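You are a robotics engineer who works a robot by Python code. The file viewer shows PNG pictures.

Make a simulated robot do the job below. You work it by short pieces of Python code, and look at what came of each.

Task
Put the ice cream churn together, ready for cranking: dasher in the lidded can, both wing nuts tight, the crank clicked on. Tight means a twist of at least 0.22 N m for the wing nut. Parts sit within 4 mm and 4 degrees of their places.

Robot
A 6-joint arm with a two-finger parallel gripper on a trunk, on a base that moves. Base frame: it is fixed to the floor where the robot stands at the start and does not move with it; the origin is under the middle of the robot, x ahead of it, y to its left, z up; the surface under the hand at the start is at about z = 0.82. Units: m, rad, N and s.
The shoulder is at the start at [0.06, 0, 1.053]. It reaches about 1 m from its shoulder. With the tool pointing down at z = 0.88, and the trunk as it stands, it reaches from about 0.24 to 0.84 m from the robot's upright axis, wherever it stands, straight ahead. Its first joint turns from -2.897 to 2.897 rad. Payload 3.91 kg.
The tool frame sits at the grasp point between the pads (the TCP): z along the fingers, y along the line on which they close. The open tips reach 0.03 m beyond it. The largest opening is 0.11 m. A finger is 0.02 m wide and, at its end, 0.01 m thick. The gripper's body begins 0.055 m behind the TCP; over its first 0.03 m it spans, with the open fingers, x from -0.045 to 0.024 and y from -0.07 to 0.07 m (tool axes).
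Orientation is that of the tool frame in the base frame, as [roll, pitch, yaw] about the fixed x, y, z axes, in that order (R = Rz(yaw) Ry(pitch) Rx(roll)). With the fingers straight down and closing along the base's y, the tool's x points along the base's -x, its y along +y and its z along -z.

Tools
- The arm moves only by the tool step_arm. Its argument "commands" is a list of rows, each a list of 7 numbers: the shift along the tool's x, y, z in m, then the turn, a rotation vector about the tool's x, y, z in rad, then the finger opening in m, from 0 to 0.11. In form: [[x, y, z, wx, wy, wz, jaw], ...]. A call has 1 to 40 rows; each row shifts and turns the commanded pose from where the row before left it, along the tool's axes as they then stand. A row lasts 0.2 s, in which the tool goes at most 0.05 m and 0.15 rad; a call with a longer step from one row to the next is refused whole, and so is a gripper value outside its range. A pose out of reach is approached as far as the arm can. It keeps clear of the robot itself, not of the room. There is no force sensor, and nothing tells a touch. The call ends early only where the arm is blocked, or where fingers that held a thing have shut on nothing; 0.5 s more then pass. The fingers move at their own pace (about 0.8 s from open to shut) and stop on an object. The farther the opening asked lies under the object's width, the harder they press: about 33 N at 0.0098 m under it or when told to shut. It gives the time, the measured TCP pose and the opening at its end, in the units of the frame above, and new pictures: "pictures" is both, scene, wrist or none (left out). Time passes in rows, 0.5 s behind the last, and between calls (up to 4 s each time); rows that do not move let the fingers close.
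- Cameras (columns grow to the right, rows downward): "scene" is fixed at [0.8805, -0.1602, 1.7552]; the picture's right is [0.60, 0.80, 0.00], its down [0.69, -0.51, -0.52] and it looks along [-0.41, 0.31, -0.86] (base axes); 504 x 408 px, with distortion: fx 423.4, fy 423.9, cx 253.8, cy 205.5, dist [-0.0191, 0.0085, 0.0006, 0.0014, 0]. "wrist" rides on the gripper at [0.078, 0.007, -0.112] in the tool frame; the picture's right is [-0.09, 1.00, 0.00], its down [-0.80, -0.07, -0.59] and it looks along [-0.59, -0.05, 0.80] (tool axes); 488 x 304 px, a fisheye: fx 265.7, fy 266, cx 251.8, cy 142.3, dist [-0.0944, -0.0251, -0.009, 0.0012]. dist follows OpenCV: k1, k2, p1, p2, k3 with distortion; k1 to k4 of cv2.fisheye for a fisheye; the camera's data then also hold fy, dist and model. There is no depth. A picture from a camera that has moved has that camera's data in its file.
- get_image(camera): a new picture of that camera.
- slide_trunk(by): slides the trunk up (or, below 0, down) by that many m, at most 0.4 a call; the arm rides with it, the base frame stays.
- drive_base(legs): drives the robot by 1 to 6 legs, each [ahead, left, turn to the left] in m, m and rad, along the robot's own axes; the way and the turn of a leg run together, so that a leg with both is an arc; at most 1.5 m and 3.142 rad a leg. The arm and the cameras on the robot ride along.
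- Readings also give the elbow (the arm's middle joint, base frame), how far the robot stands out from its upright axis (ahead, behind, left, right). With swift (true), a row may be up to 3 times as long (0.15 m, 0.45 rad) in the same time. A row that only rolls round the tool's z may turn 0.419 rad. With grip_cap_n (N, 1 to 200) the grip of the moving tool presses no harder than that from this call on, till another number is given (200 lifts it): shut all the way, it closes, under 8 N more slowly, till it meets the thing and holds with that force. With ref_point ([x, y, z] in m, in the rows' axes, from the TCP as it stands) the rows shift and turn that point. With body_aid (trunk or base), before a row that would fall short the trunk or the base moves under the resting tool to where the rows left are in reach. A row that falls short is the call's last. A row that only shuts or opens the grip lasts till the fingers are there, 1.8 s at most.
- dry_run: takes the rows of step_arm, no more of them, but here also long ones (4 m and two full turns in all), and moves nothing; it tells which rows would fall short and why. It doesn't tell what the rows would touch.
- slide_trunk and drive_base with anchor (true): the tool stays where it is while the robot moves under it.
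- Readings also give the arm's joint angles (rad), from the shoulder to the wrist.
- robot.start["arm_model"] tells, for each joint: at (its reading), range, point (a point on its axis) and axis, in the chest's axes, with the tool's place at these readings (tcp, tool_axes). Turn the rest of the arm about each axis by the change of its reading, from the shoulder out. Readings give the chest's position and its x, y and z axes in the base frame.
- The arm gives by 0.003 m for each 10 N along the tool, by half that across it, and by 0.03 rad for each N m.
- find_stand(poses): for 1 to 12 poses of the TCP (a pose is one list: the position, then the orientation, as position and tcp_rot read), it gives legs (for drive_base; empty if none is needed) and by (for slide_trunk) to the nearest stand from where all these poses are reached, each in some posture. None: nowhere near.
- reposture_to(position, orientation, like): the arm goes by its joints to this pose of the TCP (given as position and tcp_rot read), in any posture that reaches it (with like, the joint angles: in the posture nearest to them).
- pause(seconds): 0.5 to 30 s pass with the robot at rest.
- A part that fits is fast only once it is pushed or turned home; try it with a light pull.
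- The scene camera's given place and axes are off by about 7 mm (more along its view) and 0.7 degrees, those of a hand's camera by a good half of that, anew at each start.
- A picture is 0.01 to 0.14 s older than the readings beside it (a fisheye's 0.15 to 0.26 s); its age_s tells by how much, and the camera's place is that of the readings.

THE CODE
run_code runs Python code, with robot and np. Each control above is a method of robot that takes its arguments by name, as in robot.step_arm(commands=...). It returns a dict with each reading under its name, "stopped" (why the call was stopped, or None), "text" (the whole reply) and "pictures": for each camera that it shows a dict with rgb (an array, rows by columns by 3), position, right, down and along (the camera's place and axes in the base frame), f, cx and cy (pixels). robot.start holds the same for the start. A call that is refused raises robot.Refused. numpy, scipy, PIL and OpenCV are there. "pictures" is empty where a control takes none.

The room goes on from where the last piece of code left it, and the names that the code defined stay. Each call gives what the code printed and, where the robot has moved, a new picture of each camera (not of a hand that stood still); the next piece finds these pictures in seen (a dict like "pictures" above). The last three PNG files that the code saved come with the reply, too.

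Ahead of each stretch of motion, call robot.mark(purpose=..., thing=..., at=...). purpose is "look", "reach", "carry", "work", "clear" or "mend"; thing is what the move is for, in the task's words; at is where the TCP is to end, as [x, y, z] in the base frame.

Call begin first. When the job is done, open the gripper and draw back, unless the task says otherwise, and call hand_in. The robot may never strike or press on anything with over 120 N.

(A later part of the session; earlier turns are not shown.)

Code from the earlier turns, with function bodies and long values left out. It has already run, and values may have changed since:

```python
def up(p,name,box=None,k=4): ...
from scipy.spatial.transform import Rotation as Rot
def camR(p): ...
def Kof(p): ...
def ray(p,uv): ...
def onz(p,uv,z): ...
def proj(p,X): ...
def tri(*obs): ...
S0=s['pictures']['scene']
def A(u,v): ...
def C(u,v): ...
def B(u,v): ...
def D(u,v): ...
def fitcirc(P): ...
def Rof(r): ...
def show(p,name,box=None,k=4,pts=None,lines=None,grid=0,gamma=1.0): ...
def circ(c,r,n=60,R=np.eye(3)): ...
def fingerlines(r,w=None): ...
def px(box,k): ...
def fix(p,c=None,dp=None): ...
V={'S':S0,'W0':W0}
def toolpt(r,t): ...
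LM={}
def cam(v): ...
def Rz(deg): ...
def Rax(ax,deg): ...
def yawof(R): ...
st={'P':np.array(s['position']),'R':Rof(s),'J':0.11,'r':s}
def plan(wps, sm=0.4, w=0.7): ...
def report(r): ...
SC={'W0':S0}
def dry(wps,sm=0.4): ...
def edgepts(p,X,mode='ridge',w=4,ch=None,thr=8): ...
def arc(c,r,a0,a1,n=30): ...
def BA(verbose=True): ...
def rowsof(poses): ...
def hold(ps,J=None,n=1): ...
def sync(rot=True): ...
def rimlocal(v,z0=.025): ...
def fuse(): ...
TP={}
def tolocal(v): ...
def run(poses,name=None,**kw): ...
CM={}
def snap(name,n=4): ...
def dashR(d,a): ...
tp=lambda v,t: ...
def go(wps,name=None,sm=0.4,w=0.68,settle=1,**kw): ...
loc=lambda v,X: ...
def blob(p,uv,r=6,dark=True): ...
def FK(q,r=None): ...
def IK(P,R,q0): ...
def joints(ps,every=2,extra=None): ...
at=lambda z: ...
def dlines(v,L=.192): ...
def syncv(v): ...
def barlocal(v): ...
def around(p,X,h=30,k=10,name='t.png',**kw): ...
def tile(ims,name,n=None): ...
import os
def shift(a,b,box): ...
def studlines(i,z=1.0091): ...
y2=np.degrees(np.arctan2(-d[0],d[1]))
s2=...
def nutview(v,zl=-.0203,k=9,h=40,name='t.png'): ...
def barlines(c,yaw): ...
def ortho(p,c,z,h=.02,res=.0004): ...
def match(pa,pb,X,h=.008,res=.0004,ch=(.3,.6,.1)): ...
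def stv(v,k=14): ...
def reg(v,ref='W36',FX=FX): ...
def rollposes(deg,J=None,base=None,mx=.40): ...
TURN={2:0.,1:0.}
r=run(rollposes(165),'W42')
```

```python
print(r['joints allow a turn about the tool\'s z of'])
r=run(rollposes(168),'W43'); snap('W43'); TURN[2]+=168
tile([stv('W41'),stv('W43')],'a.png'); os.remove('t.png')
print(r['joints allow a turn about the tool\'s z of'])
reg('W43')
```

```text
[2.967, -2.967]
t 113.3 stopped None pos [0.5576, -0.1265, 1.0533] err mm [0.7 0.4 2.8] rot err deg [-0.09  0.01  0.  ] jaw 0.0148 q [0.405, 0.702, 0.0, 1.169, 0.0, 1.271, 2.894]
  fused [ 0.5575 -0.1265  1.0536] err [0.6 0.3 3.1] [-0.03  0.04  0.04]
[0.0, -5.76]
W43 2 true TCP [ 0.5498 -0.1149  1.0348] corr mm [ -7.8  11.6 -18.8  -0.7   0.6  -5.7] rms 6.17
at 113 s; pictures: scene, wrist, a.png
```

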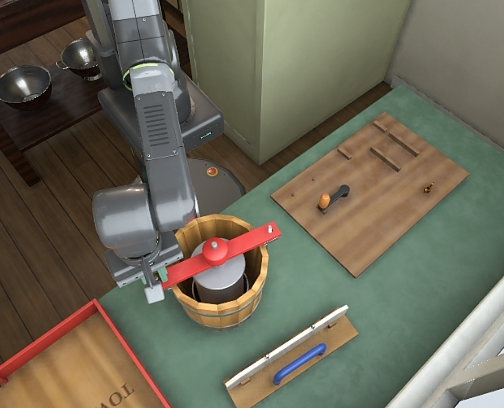

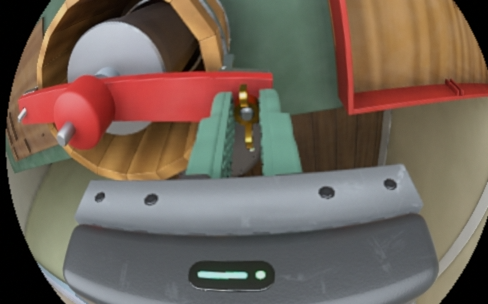

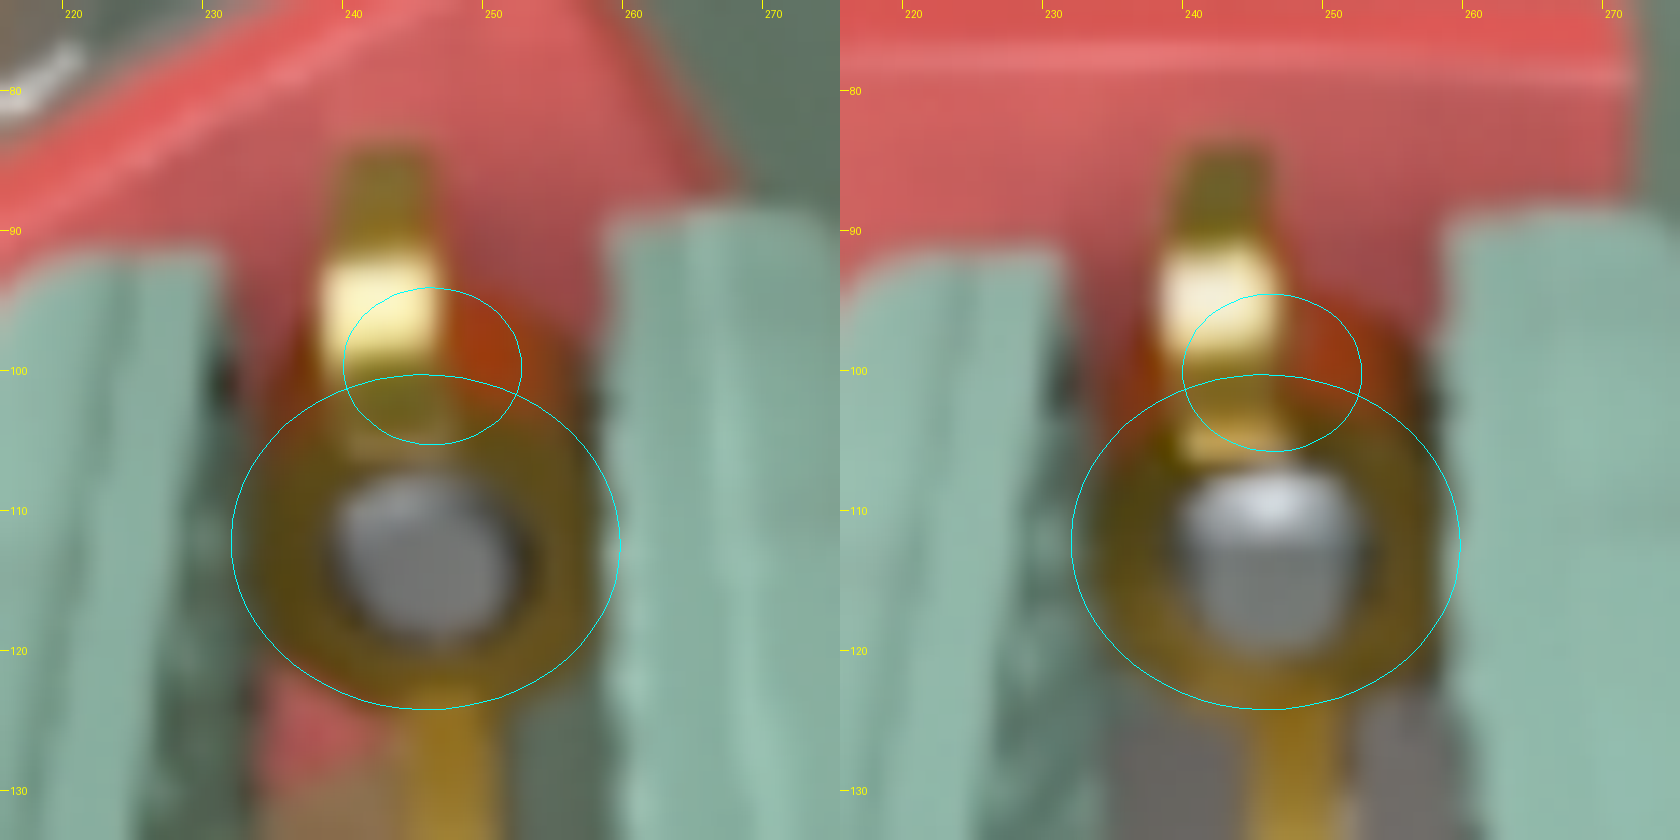

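```python
def rewind(deg,z,name=None,dxy=(0,0)):
    P=st['P'].copy();P[2]=z;P[:2]+=dxy
    ps=[(P,st['R'],0.0),(P,st['R'],.05)]
    ps+=rollposes(-deg,base=ps[-1])
    return run(ps,name)
r=rewind(333,1.0525,'W44'); snap('W44')
def nutlines(c,yaw,h=.011):
    R=Rz(yaw);c=np.array(c)
    return [circ(c,.008),circ(c-[0,0,h],.008),c+np.array([(0,-.014,.009),(0,-.008,0),(0,.008,0),(0,.014,.009)])@R.T]
tile([around(cam(v),LM['nut2'],24,16,gamma=.6,lines=nutlines(LM['nut2'],y2)) for v in('W13','W22')],'b.png')
tile([stv('W43'),stv('W44')],'a.png')
s1=(LM['stud1top']+LM['stud1base'])/2
tile([around(cam(v),(*ss[:2],1.025),16,16,gamma=.7,lines=[circ((*ss[:2],1.018),.0036),circ((*ss[:2],1.035),.003)]) for v,ss in(('W32',s1),('W32',s2),('W43',s1))],'c.png'); os.remove('t.png')
```

```text
t 117.7 stopped None pos [0.5596, -0.1266, 1.0502] err mm [ 2.7  0.3 -2.3] rot err deg [ 0.24  0.18 -0.27] jaw 0.0497 q [0.407, 0.707, 0.0, 1.166, 0.003, 1.272, -2.916]
  fused [ 0.5588 -0.1263  1.0513] err [ 1.9  0.6 -1.2] [ 0.28  0.19 -0.26]
at 118 s; pictures: scene, wrist, b.png, a.png, c.png
```

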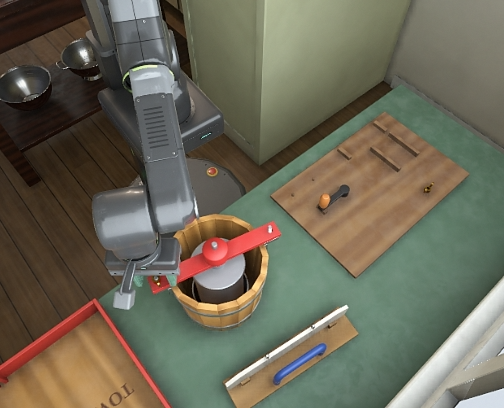

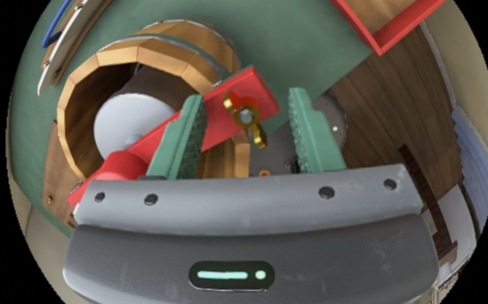

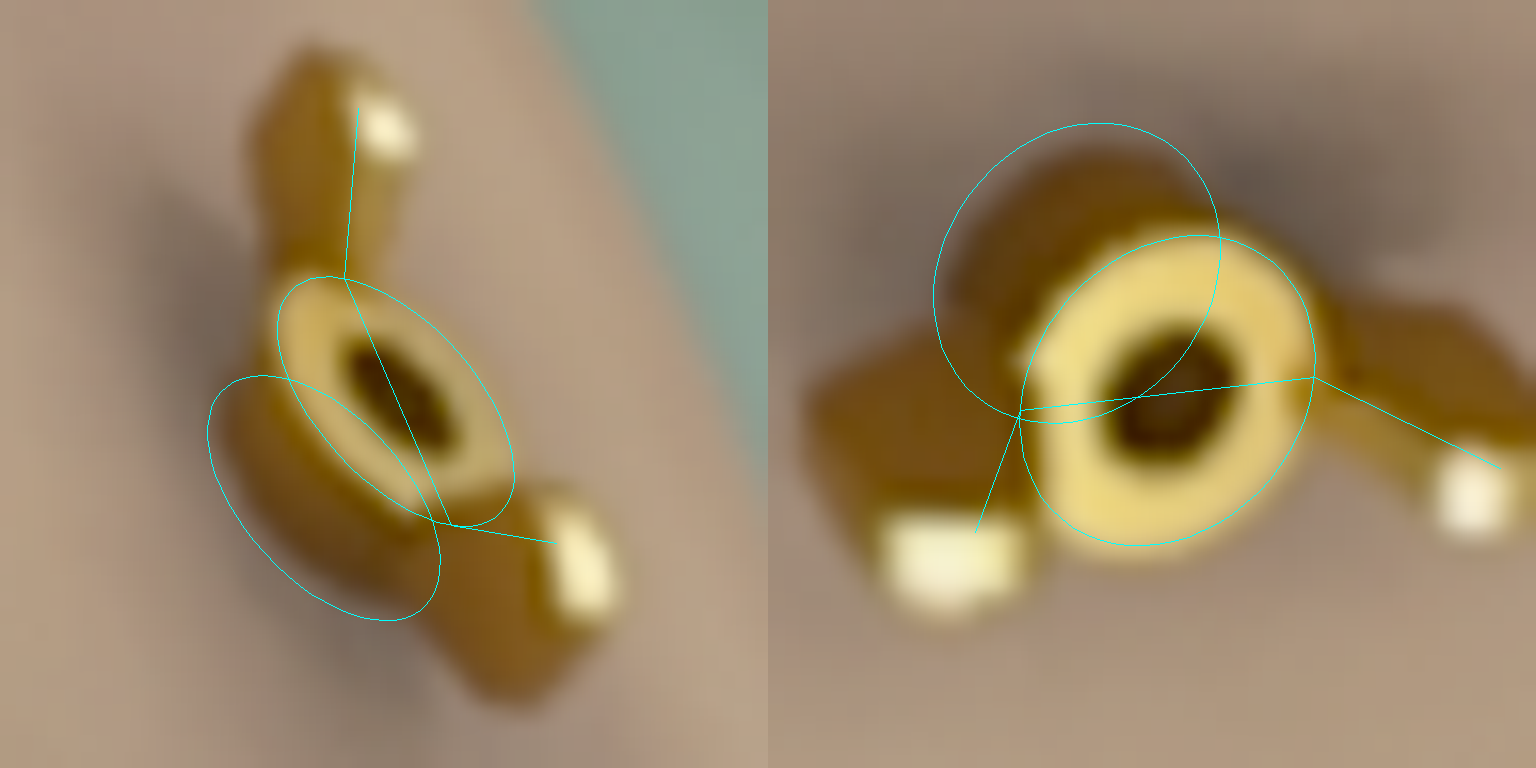

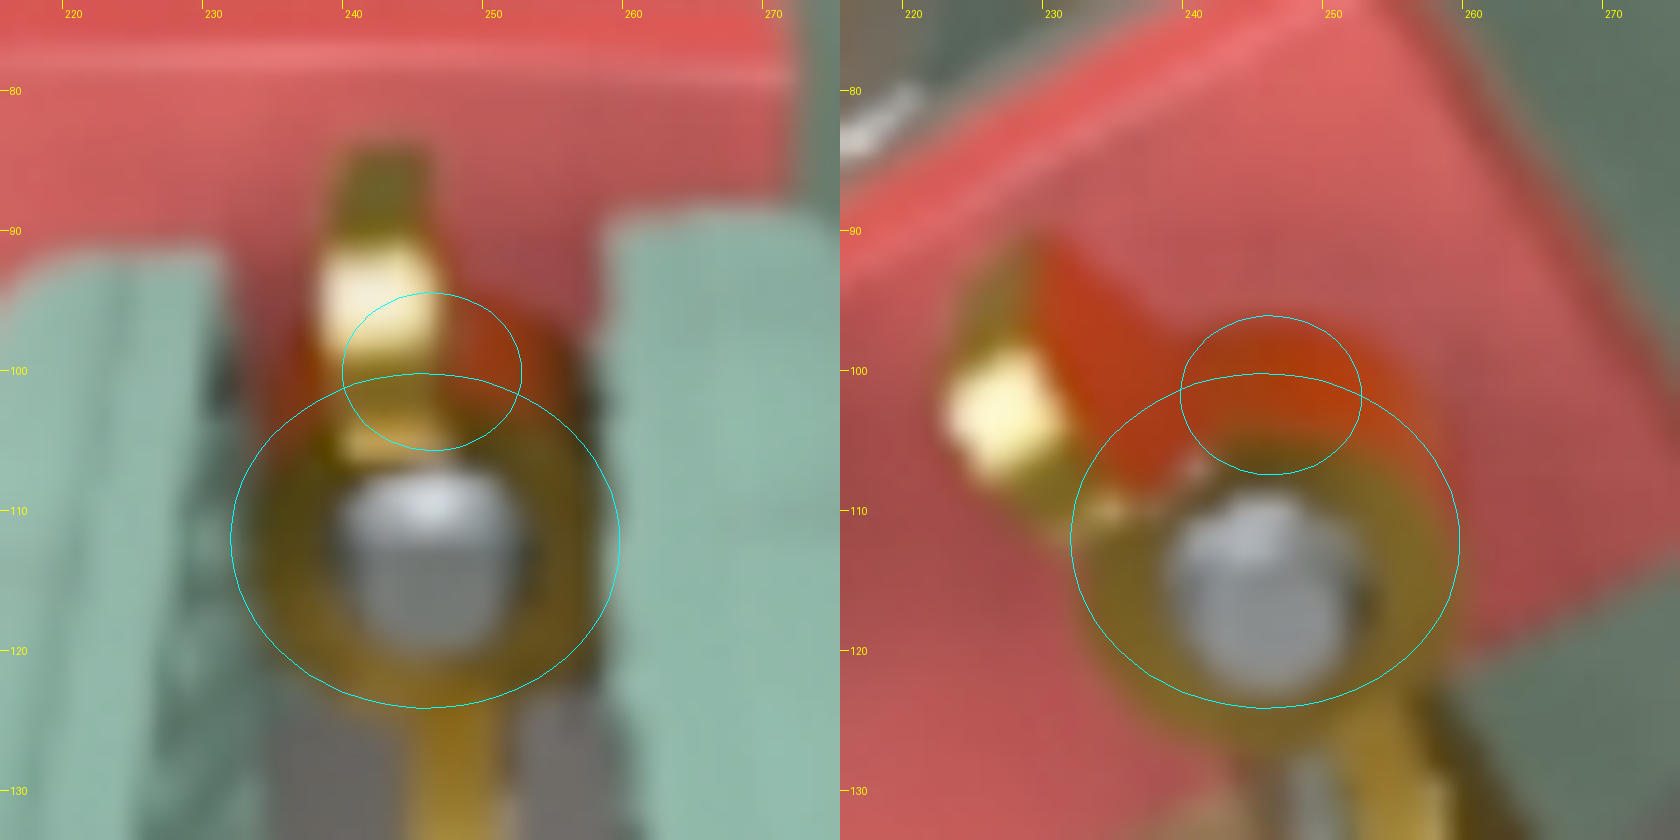

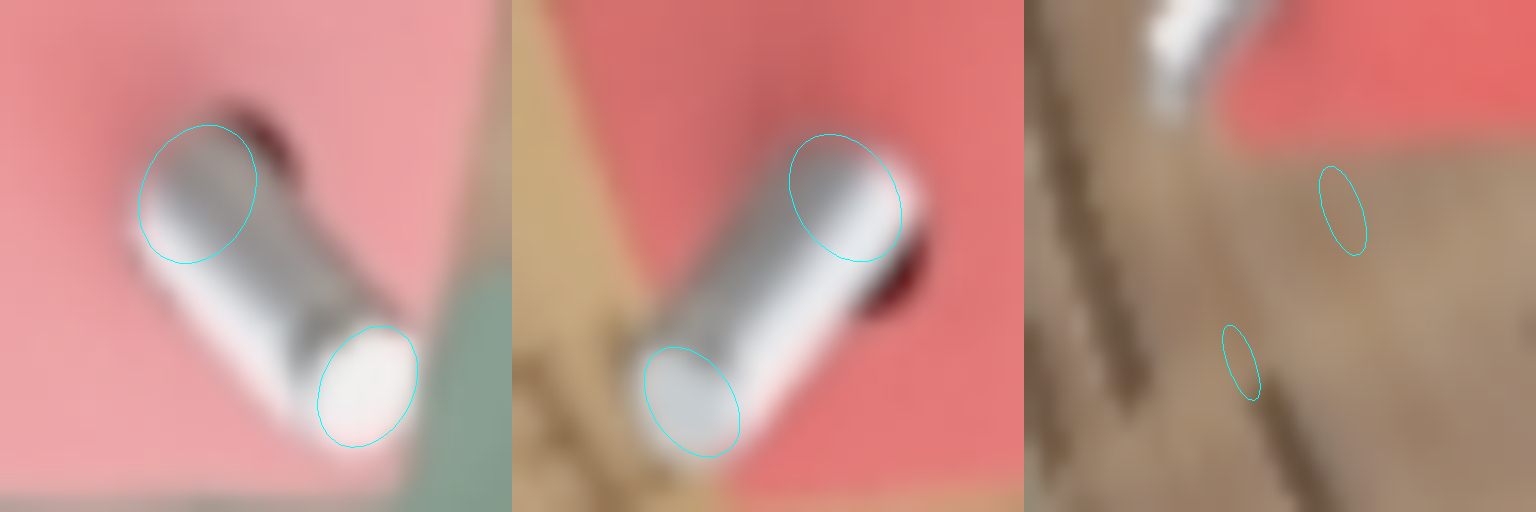

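```python
def stroke(deg,name,i,grip=True,settle=1):
    ps=[(st['P'],st['R'],0.0)] if grip else []
    ps+=rollposes(deg,0.0)
    r=run(hold(ps,None,settle),name); snap(name); TURN[i]+=deg; print('turned',TURN[i]); return r
r=stroke(333,'W45',2)
tile([stv('W44'),stv('W45')],'a.png'); os.remove('t.png')
```

```text
t 122.1 stopped None pos [0.558, -0.1257, 1.0499] err mm [ 1.1  1.2 -2.6] rot err deg [ 0.08 -0.42 -0.34] jaw 0.0141 q [0.408, 0.702, 0.0, 1.175, 0.005, 1.257, 2.896]
  fused [ 0.5584 -0.1266  1.0499] err [ 1.5  0.2 -2.6] [ 0.1  -0.43 -0.36]
turned 666.0
at 122 s; pictures: scene, wrist, a.png
```

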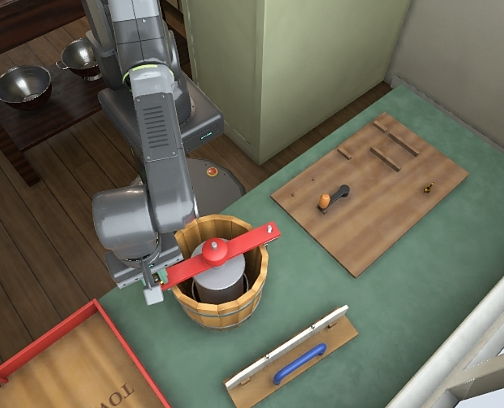

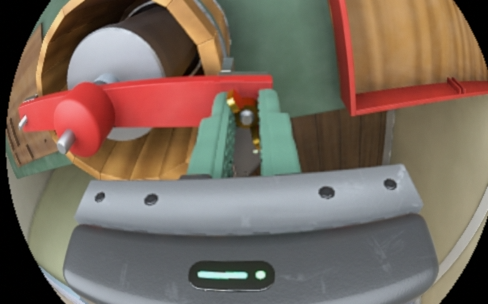

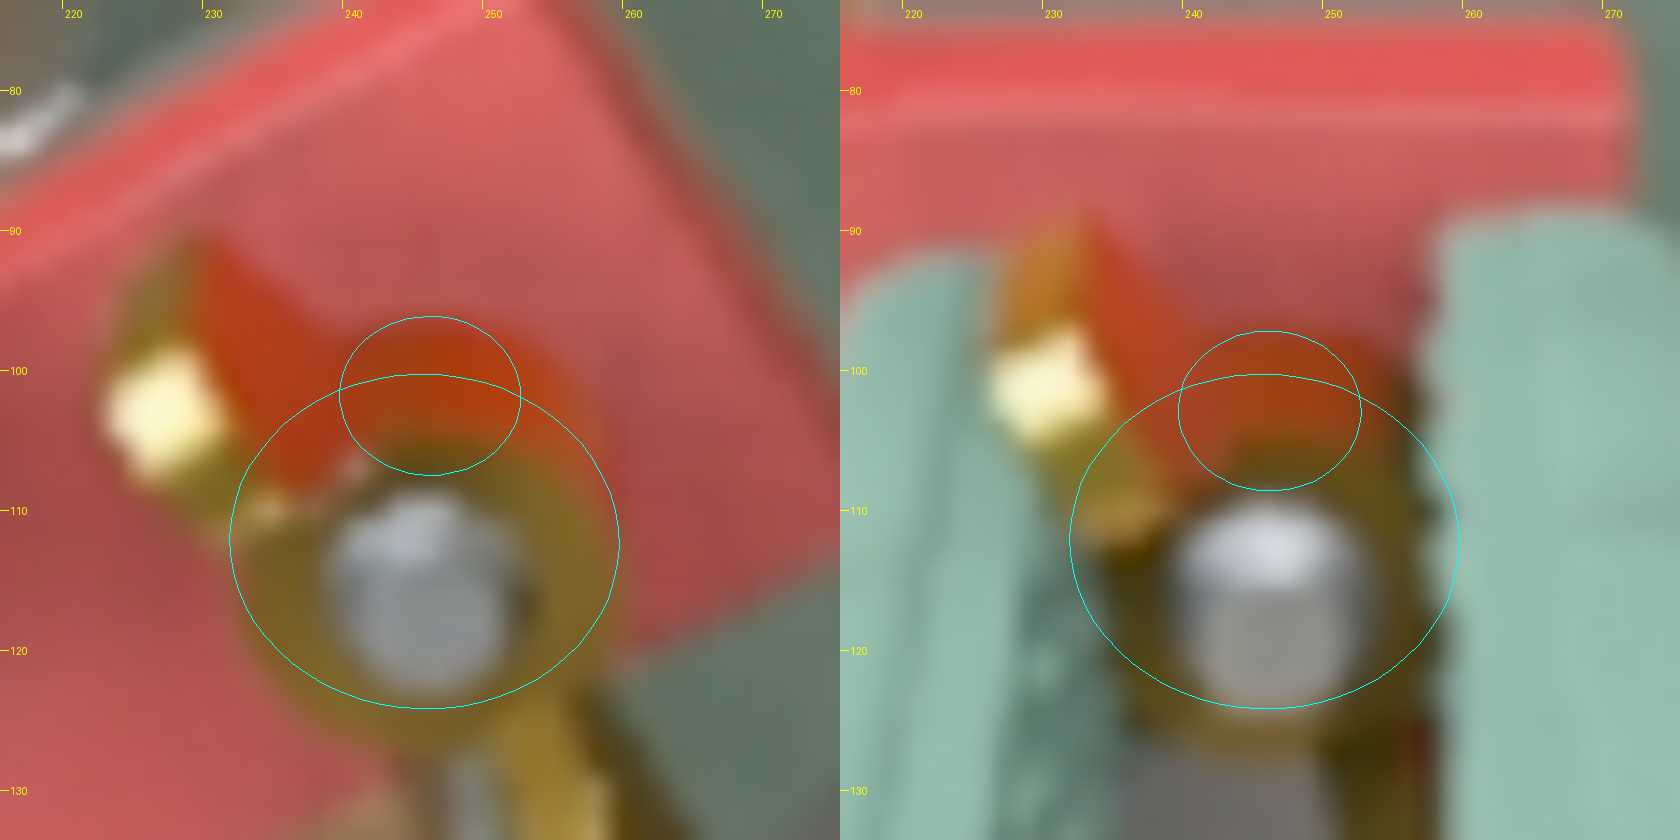

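```python
TURN[2]+=5
r=rewind(222,1.0535)
r=stroke(222,'W46',2)
tile([stv('W45'),stv('W46')],'a.png'); os.remove('t.png')
for a,b in(('W45','W46'),): print(a,b,shift(V[a],V[b],(60,30,160,130)),shift(V[a],V[b],(225,65,285,86)))
```

```text
t 125.5 stopped None pos [0.5584, -0.127, 1.0534] err mm [ 1.5 -0.1 -0.1] rot err deg [0.28 0.05 0.04] jaw 0.0502 q [0.407, 0.703, 0.0, 1.168, 0.003, 1.271, -0.983]
t 129.1 stopped None pos [0.5572, -0.1274, 1.052] err mm [ 0.3 -0.5 -1.5] rot err deg [-0.05  0.24 -0.28] jaw 0.0142 q [0.405, 0.703, 0.0, 1.171, -0.003, 1.271, 2.901]
  fused [ 0.557  -0.1272  1.0522] err [ 0.1 -0.4 -1.3] [-0.03  0.2  -0.31]
turned 893.0
W45 W46 (array([0.2021, 0.3611]), 0.9946563967028459) (array([-1.5707, -4.3174]), 0.9273657092433972)
at 129 s; pictures: scene, wrist, a.png
```

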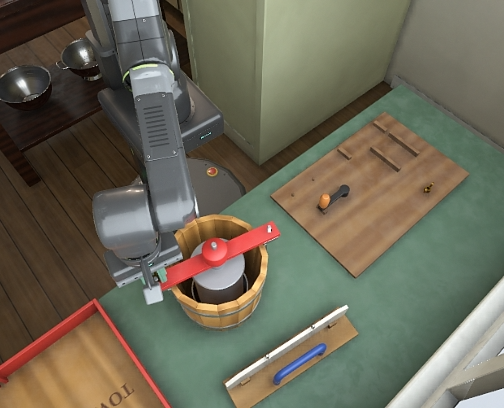

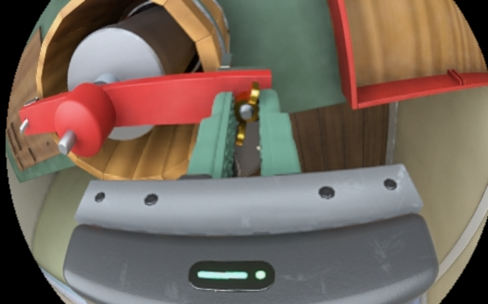

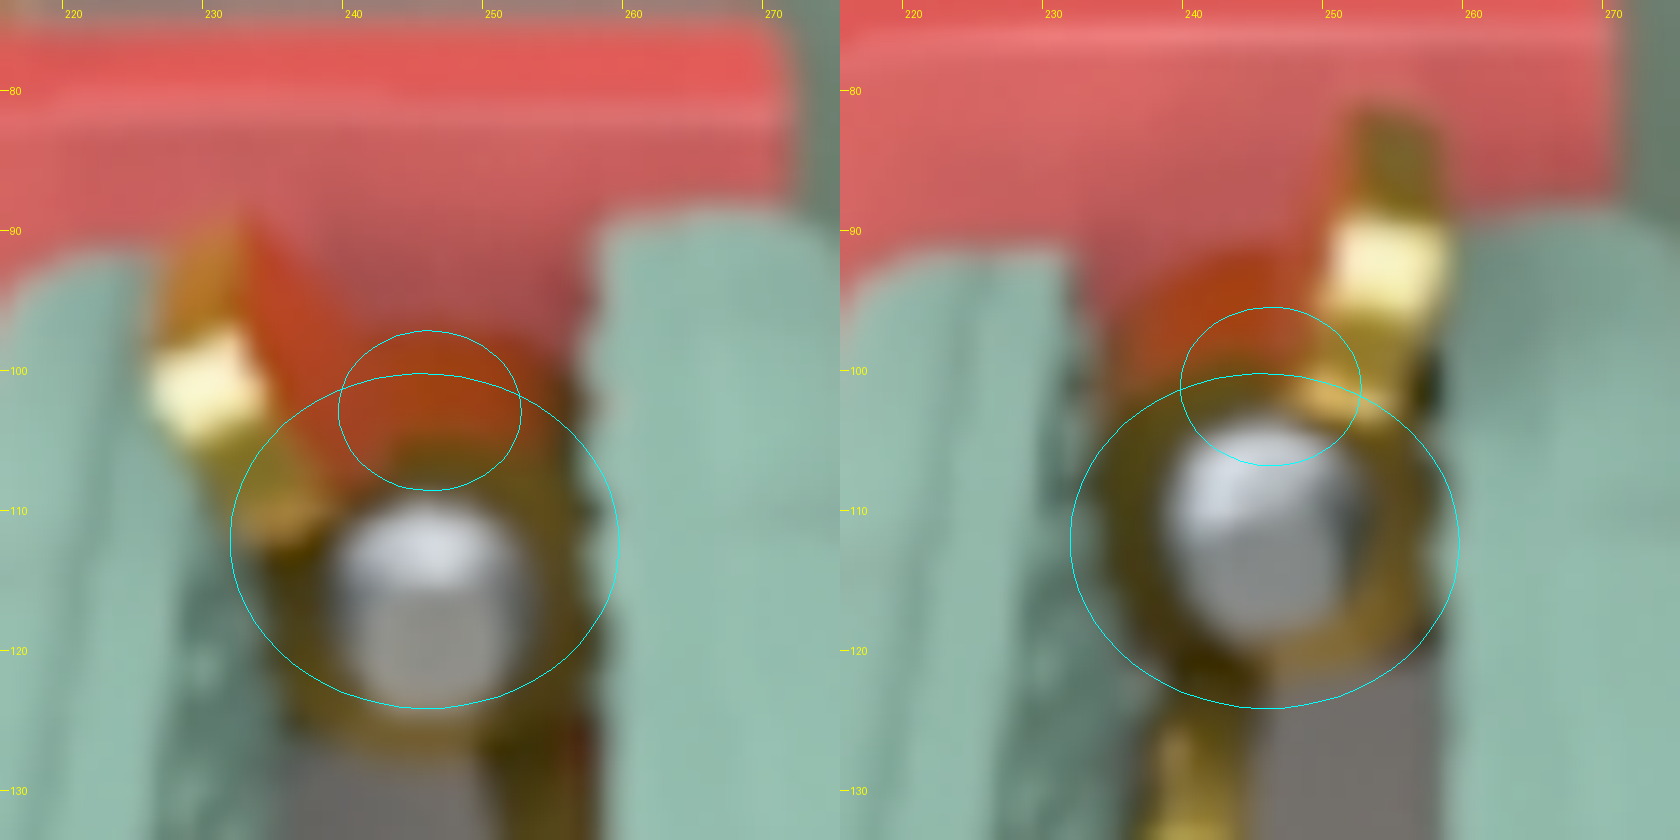

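```python
def wing(v):
    a=V[v]['rgb'].astype(float)[82:102,222:266]; R_,G_,B_=a[...,0]+1,a[...,1],a[...,2]
    w=np.clip((G_/R_-.5)*6,0,1)*np.clip(((G_-B_)/R_-.08)*8,0,1)*np.clip((R_-G_+8)/8,0,1)
    return round(222+(w.sum(0)*np.arange(44)).sum()/w.sum(),1),round(w.sum())
print({v:wing(v) for v in('W35','W39','W41','W42','W43','W44','W45','W46')})
def stud_ov(v,hv,pr,k=20):
    p=tolocal(v); c=onz(p,(246,hv),-.0205)
    return show(p,'t.png',(228,92,264,132),k,gamma=.7,grid=5,lines=[circ(c,.008),circ(c,.0039),circ(c+[0,0,pr],.003),circ(c-[0,0,.009],.008)[15:45]])
tile([stud_ov('W41',113.6,.002),stud_ov('W42',113.6,.0025),stud_ov('W43',113.6,.0035),stud_ov('W44',116,.0035),stud_ov('W45',116.3,.0048),stud_ov('W46',110.8,.0056)],'a.png',3); os.remove('t.png')
```

```text
{'W35': (np.float64(243.2), 581), 'W39': (np.float64(243.0), 134), 'W41': (np.float64(243.0), 135), 'W42': (np.float64(244.0), 197), 'W43': (np.float64(243.0), 126), 'W44': (np.float64(229.1), 39), 'W45': (np.float64(230.5), 55), 'W46': (np.float64(252.8), 164)}
at 129 s; pictures: none, as the robot has not moved
```

View /workdir/runs/start0/a.png

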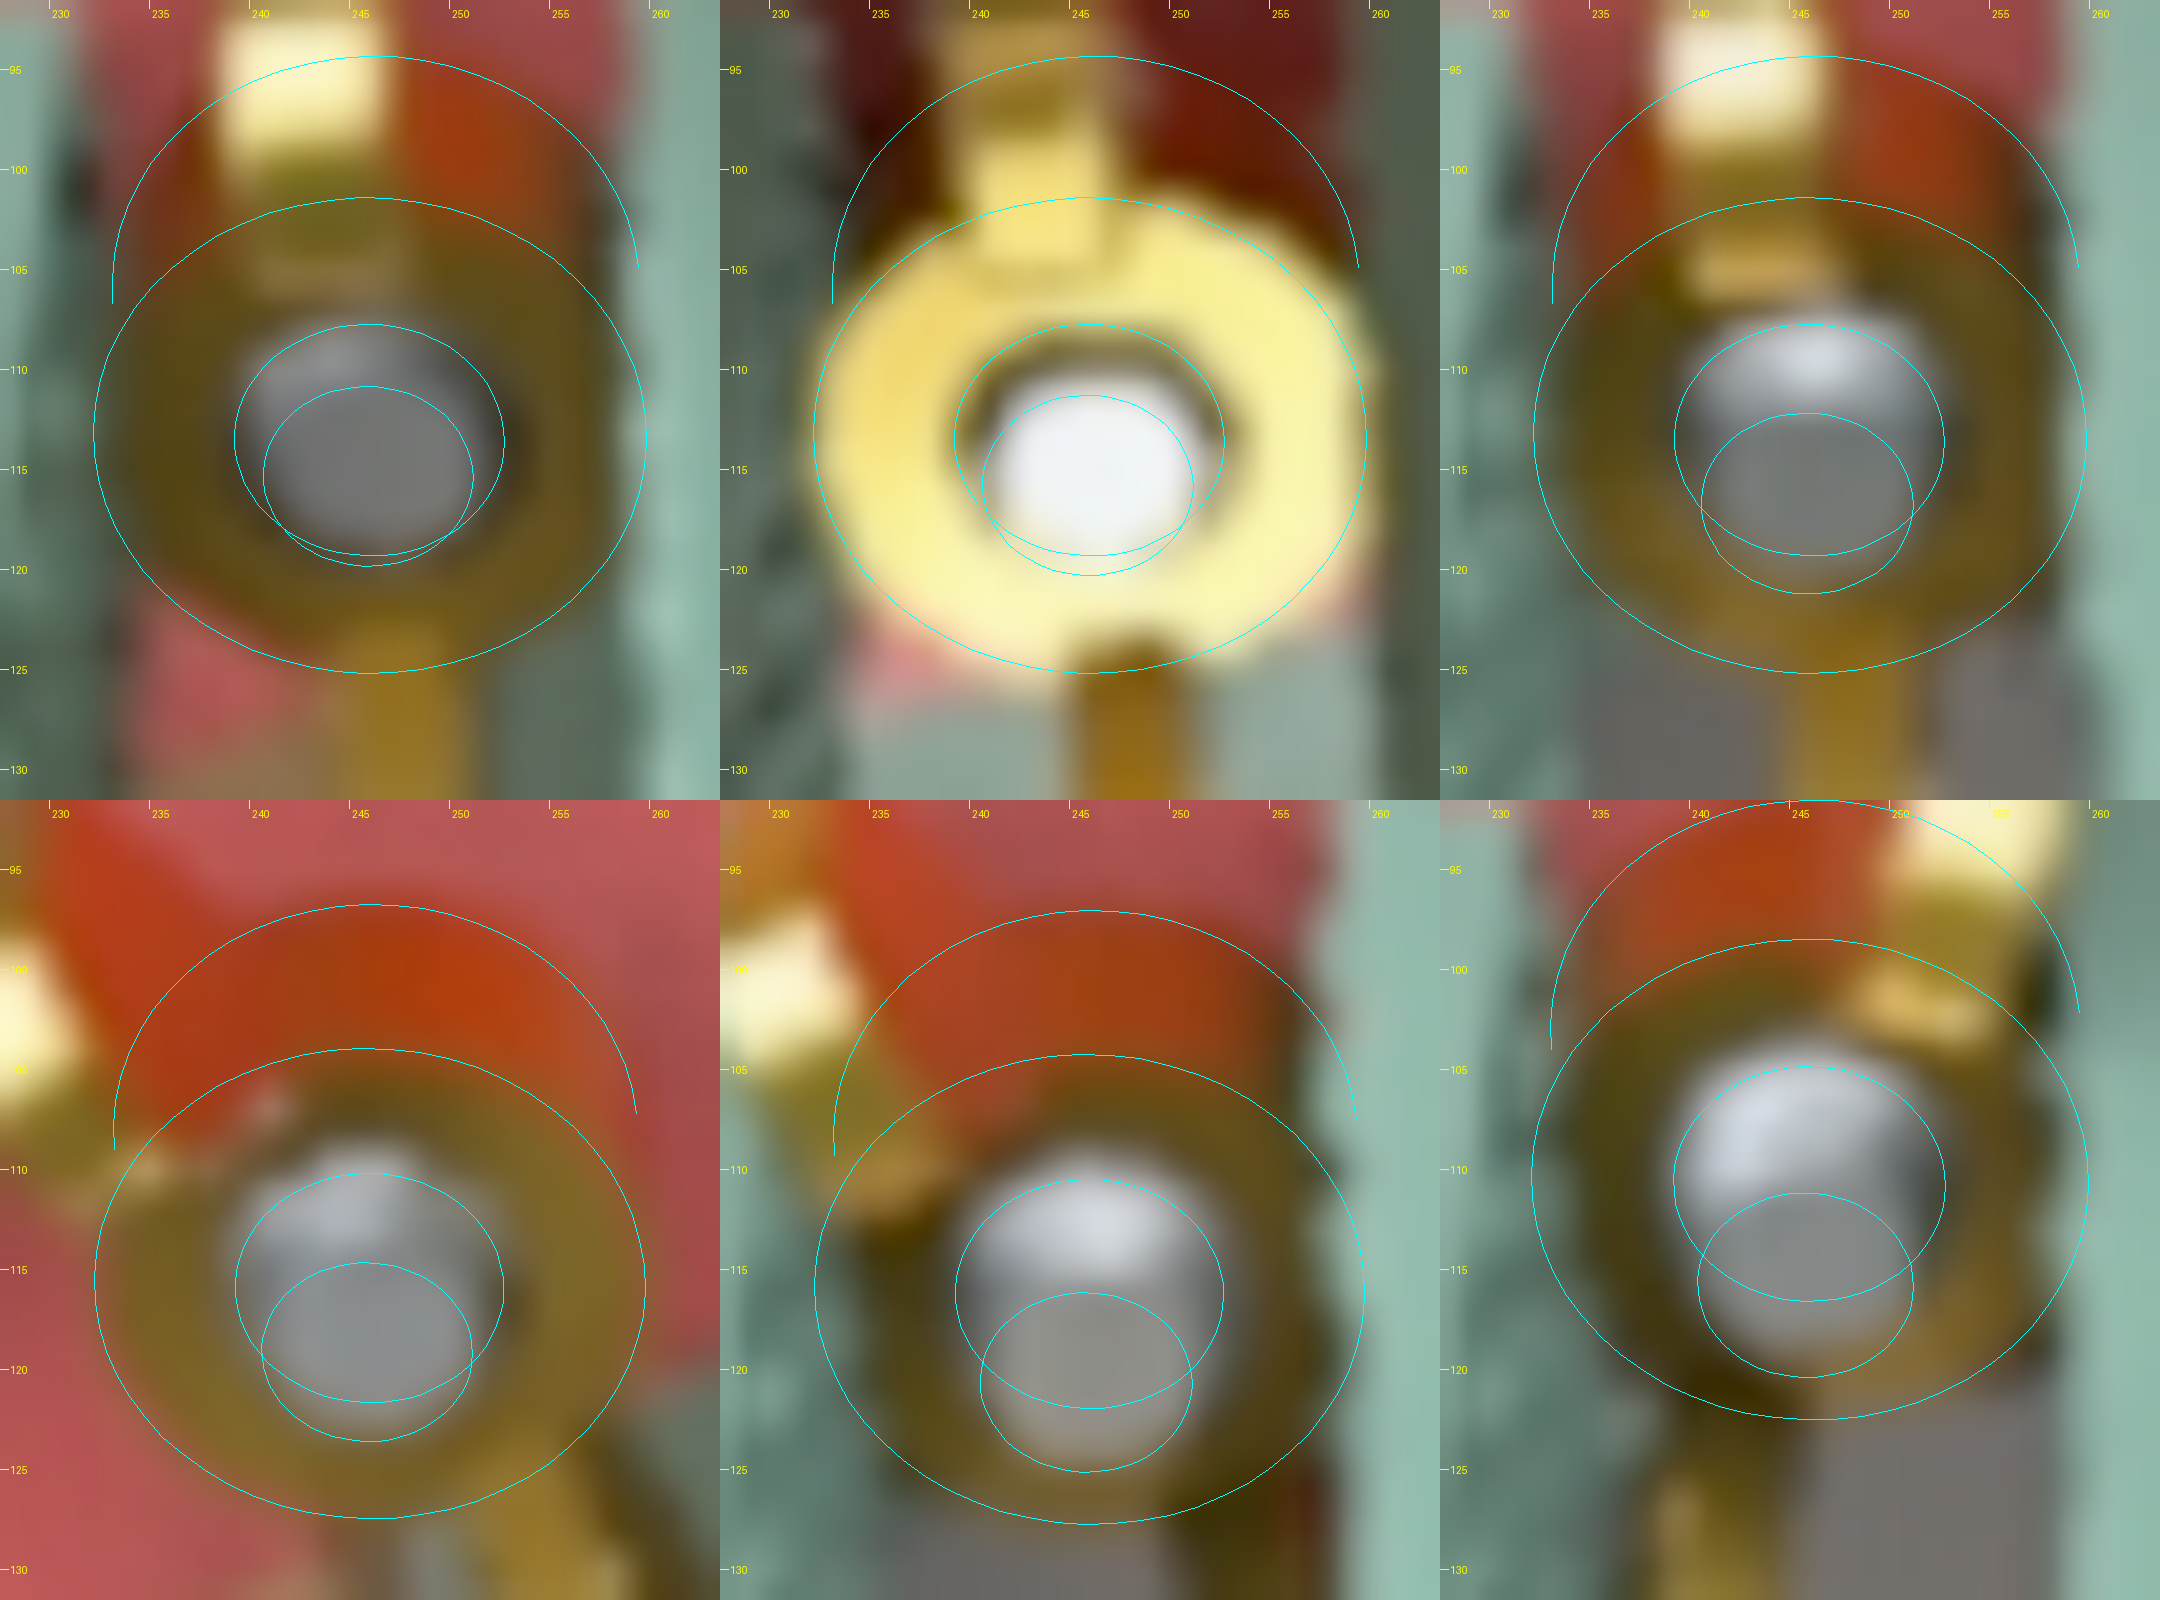

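```python
def cycle(back,fwd,z,name,i,dxy=(0,0)):
    P=st['P'].copy();P[2]=z;P[:2]+=dxy
    ps=([(P,st['R'],0.0)] if np.abs(P-st['P']).max()>1e-6 else [])+[(P,st['R'],.05)]
    ps+=rollposes(-back,base=ps[-1]); ps=hold(ps,None,1); ps=hold(ps,0.0,1)
    if fwd: ps+=rollposes(fwd,base=ps[-1])
    r=run(hold(ps,None,1),name); snap(name); TURN[i]+=fwd; print('turned',TURN[i],'wing',wing(name)); return r
r=cycle(333,333,1.0535,'W47',2)
tile([stv('W46'),stv('W47')],'a.png'); os.remove('t.png')
```

```text
t 138.0 stopped None pos [0.5587, -0.1256, 1.0513] err mm [ 1.8  1.3 -2.2] rot err deg [-0.28 -0.07 -0.34] jaw 0.0145 q [0.403, 0.702, 0.0, 1.176, -0.003, 1.26, 2.901]
  fused [ 0.558  -0.1258  1.051 ] err [ 1.1  1.1 -2.5] [-0.24 -0.02 -0.32]
turned 1226.0 wing (np.float64(239.9), 145)
at 138 s; pictures: scene, wrist, a.png
```

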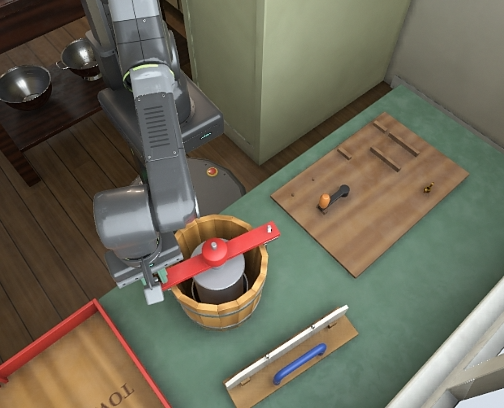

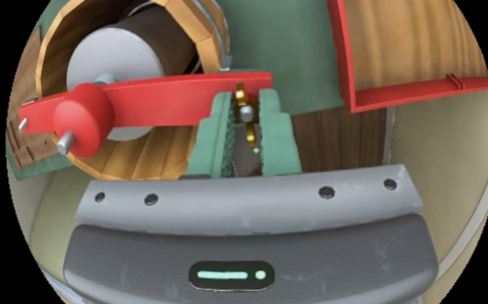

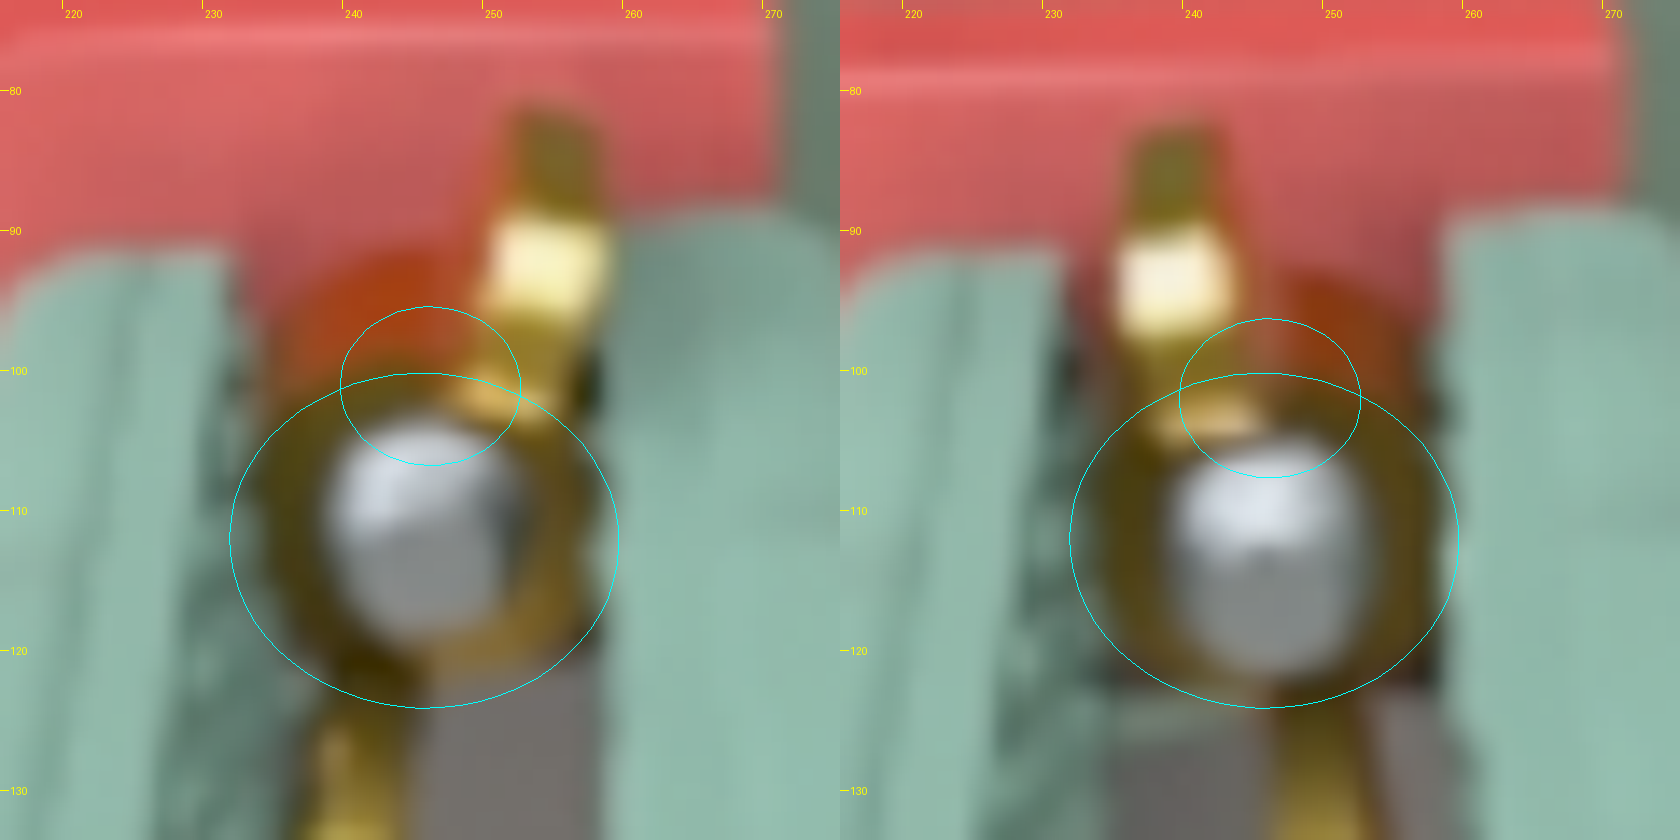

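```python
NV=[47]
def nv(): NV[0]+=1; return 'W%d'%NV[0]
def lag(v): return np.degrees(Rot.from_matrix(TP[v][1]@CM[v][1].T).as_rotvec())[2]
def creep(total,i,w0,step=35):
    n=int(np.ceil(total/step-1e-6)); vs=[]
    for k in range(n):
        v=nv(); r=stroke(total/n,v,i,grip=False,settle=0); vs.append(v)
        w=wing(v); print('   ',v,'wing',w,'lag',round(lag(v),2))
        if r['stopped'] or lag(v)>.3 or w[0]<w0-2: print('resists'); break
    return vs
v0=nv(); r=cycle(206,35,1.053,v0,2)
vs=[v0]
if lag(v0)<.3 and wing(v0)[0]>250: vs+=creep(171,2,wing(v0)[0])
tile([stv(v,8) for v in vs],'a.png',3); os.remove('t.png')
```

```text
t 143.3 stopped None pos [0.5563, -0.1266, 1.0526] err mm [-0.6  0.3 -0.4] rot err deg [ 0.03 -0.01 -0.08] jaw 0.0142 q [0.405, 0.702, 0.0, 1.173, -0.002, 1.265, -0.089]
  fused [ 0.5571 -0.1271  1.0522] err [ 0.2 -0.2 -0.8] [-0.01 -0.02 -0.13]
turned 1261.0 wing (np.float64(251.6), 189)
t 144.0 stopped None pos [0.5566, -0.1264, 1.0524] err mm [-0.3  0.5 -0.6] rot err deg [ 0.12  0.13 -0.26] jaw 0.0142 q [0.407, 0.702, 0.0, 1.171, 0.0, 1.267, 0.51]
  fused [ 0.5572 -0.1266  1.0524] err [ 0.3  0.3 -0.6] [ 0.09  0.11 -0.26]
turned 1295.2
    W49 wing (np.float64(252.9), 142) lag -0.26
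t 144.8 stopped None pos [0.5565, -0.1269, 1.052] err mm [-0.4 -0.  -1. ] rot err deg [ 0.11  0.1  -0.21] jaw 0.0142 q [0.407, 0.703, 0.0, 1.171, 0.002, 1.267, 1.105]
  fused [ 0.5579 -0.1267  1.0518] err [ 0.9  0.1 -1.2] [ 0.15  0.04 -0.2 ]
turned 1329.4
    W50 wing (np.float64(253.2), 99) lag -0.2
t 145.6 stopped None pos [0.5569, -0.1269, 1.0519] err mm [-0.  -0.  -1.1] rot err deg [ 0.1   0.05 -0.27] jaw 0.0142 q [0.407, 0.702, 0.0, 1.173, 0.002, 1.265, 1.703]
  fused [ 0.5577 -0.127   1.0519] err [ 0.7 -0.2 -1.1] [ 0.14 -0.03 -0.31]
turned 1363.6000000000001
    W51 wing (np.float64(253.4), 99) lag -0.31
t 146.4 stopped None pos [0.5589, -0.1269, 1.052] err mm [ 2. -0. -1.] rot err deg [ 0.13 -0.07 -0.22] jaw 0.0142 q [0.407, 0.702, 0.0, 1.175, 0.002, 1.264, 2.299]
  fused [ 0.5578 -0.1267  1.0519] err [ 0.9  0.1 -1.1] [ 0.09 -0.06 -0.21]
turned 1397.8000000000002
    W52 wing (np.float64(254.2), 129) lag -0.21
t 147.2 stopped None pos [0.559, -0.1272, 1.0519] err mm [ 2.1 -0.3 -1.1] rot err deg [-0.1  -0.04 -0.17] jaw 0.0142 q [0.405, 0.702, 0.0, 1.175, -0.002, 1.262, 2.896]
  fused [ 0.5582 -0.1271  1.0514] err [ 1.3 -0.3 -1.6] [-0.09 -0.04 -0.13]
turned 1432.0000000000002
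    W53 wing (np.float64(253.9), 122) lag -0.13
at 147 s; pictures: scene, wrist, a.png
```

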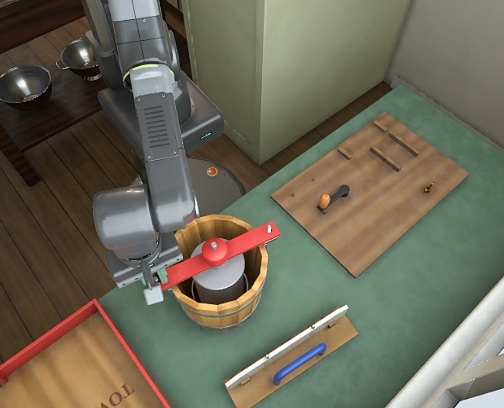

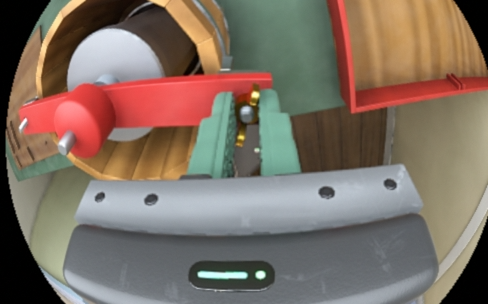

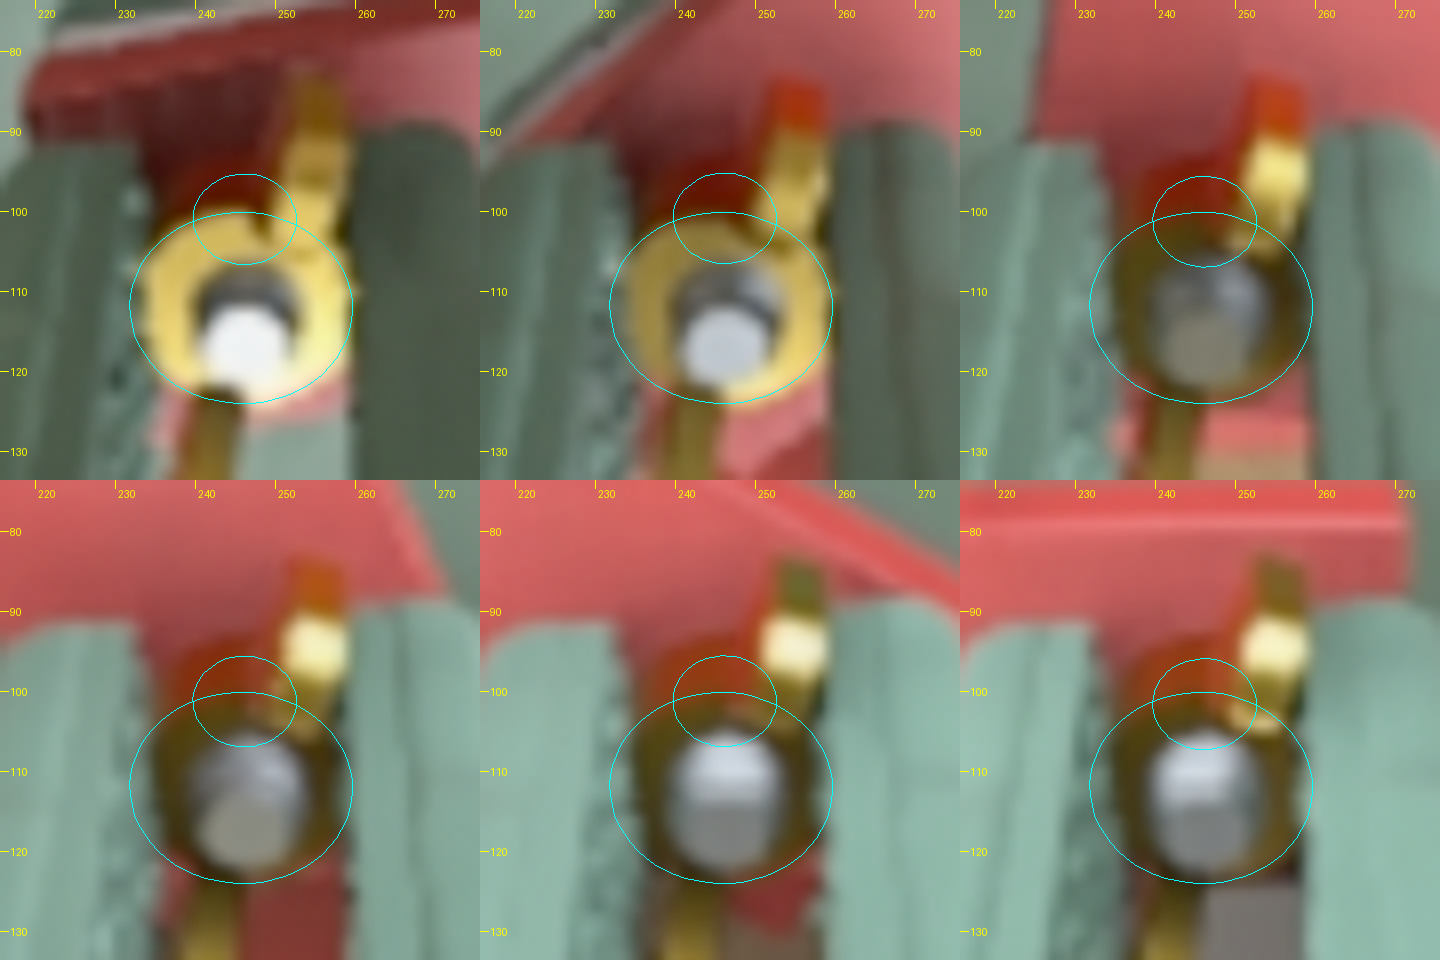

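```python
v0=nv(); r=cycle(180,36,1.053,v0,2)
vs=[v0]
if lag(v0)<.3 and wing(v0)[0]>250: vs+=creep(144,2,252.5,36)
tile([stv(v,8) for v in ['W53']+vs],'a.png',3); os.remove('t.png')
```

```text
t 152.3 stopped None pos [0.5573, -0.1275, 1.0523] err mm [ 0.4 -0.6 -0.7] rot err deg [-0.15 -0.02  0.05] jaw 0.0145 q [0.405, 0.7, 0.0, 1.176, -0.002, 1.262, 0.379]
  fused [ 0.5572 -0.1277  1.0516] err [ 0.3 -0.8 -1.4] [-0.13 -0.05  0.06]
turned 1468.0000000000002 wing (np.float64(249.6), 186)
at 152 s; pictures: scene, wrist, a.png
```

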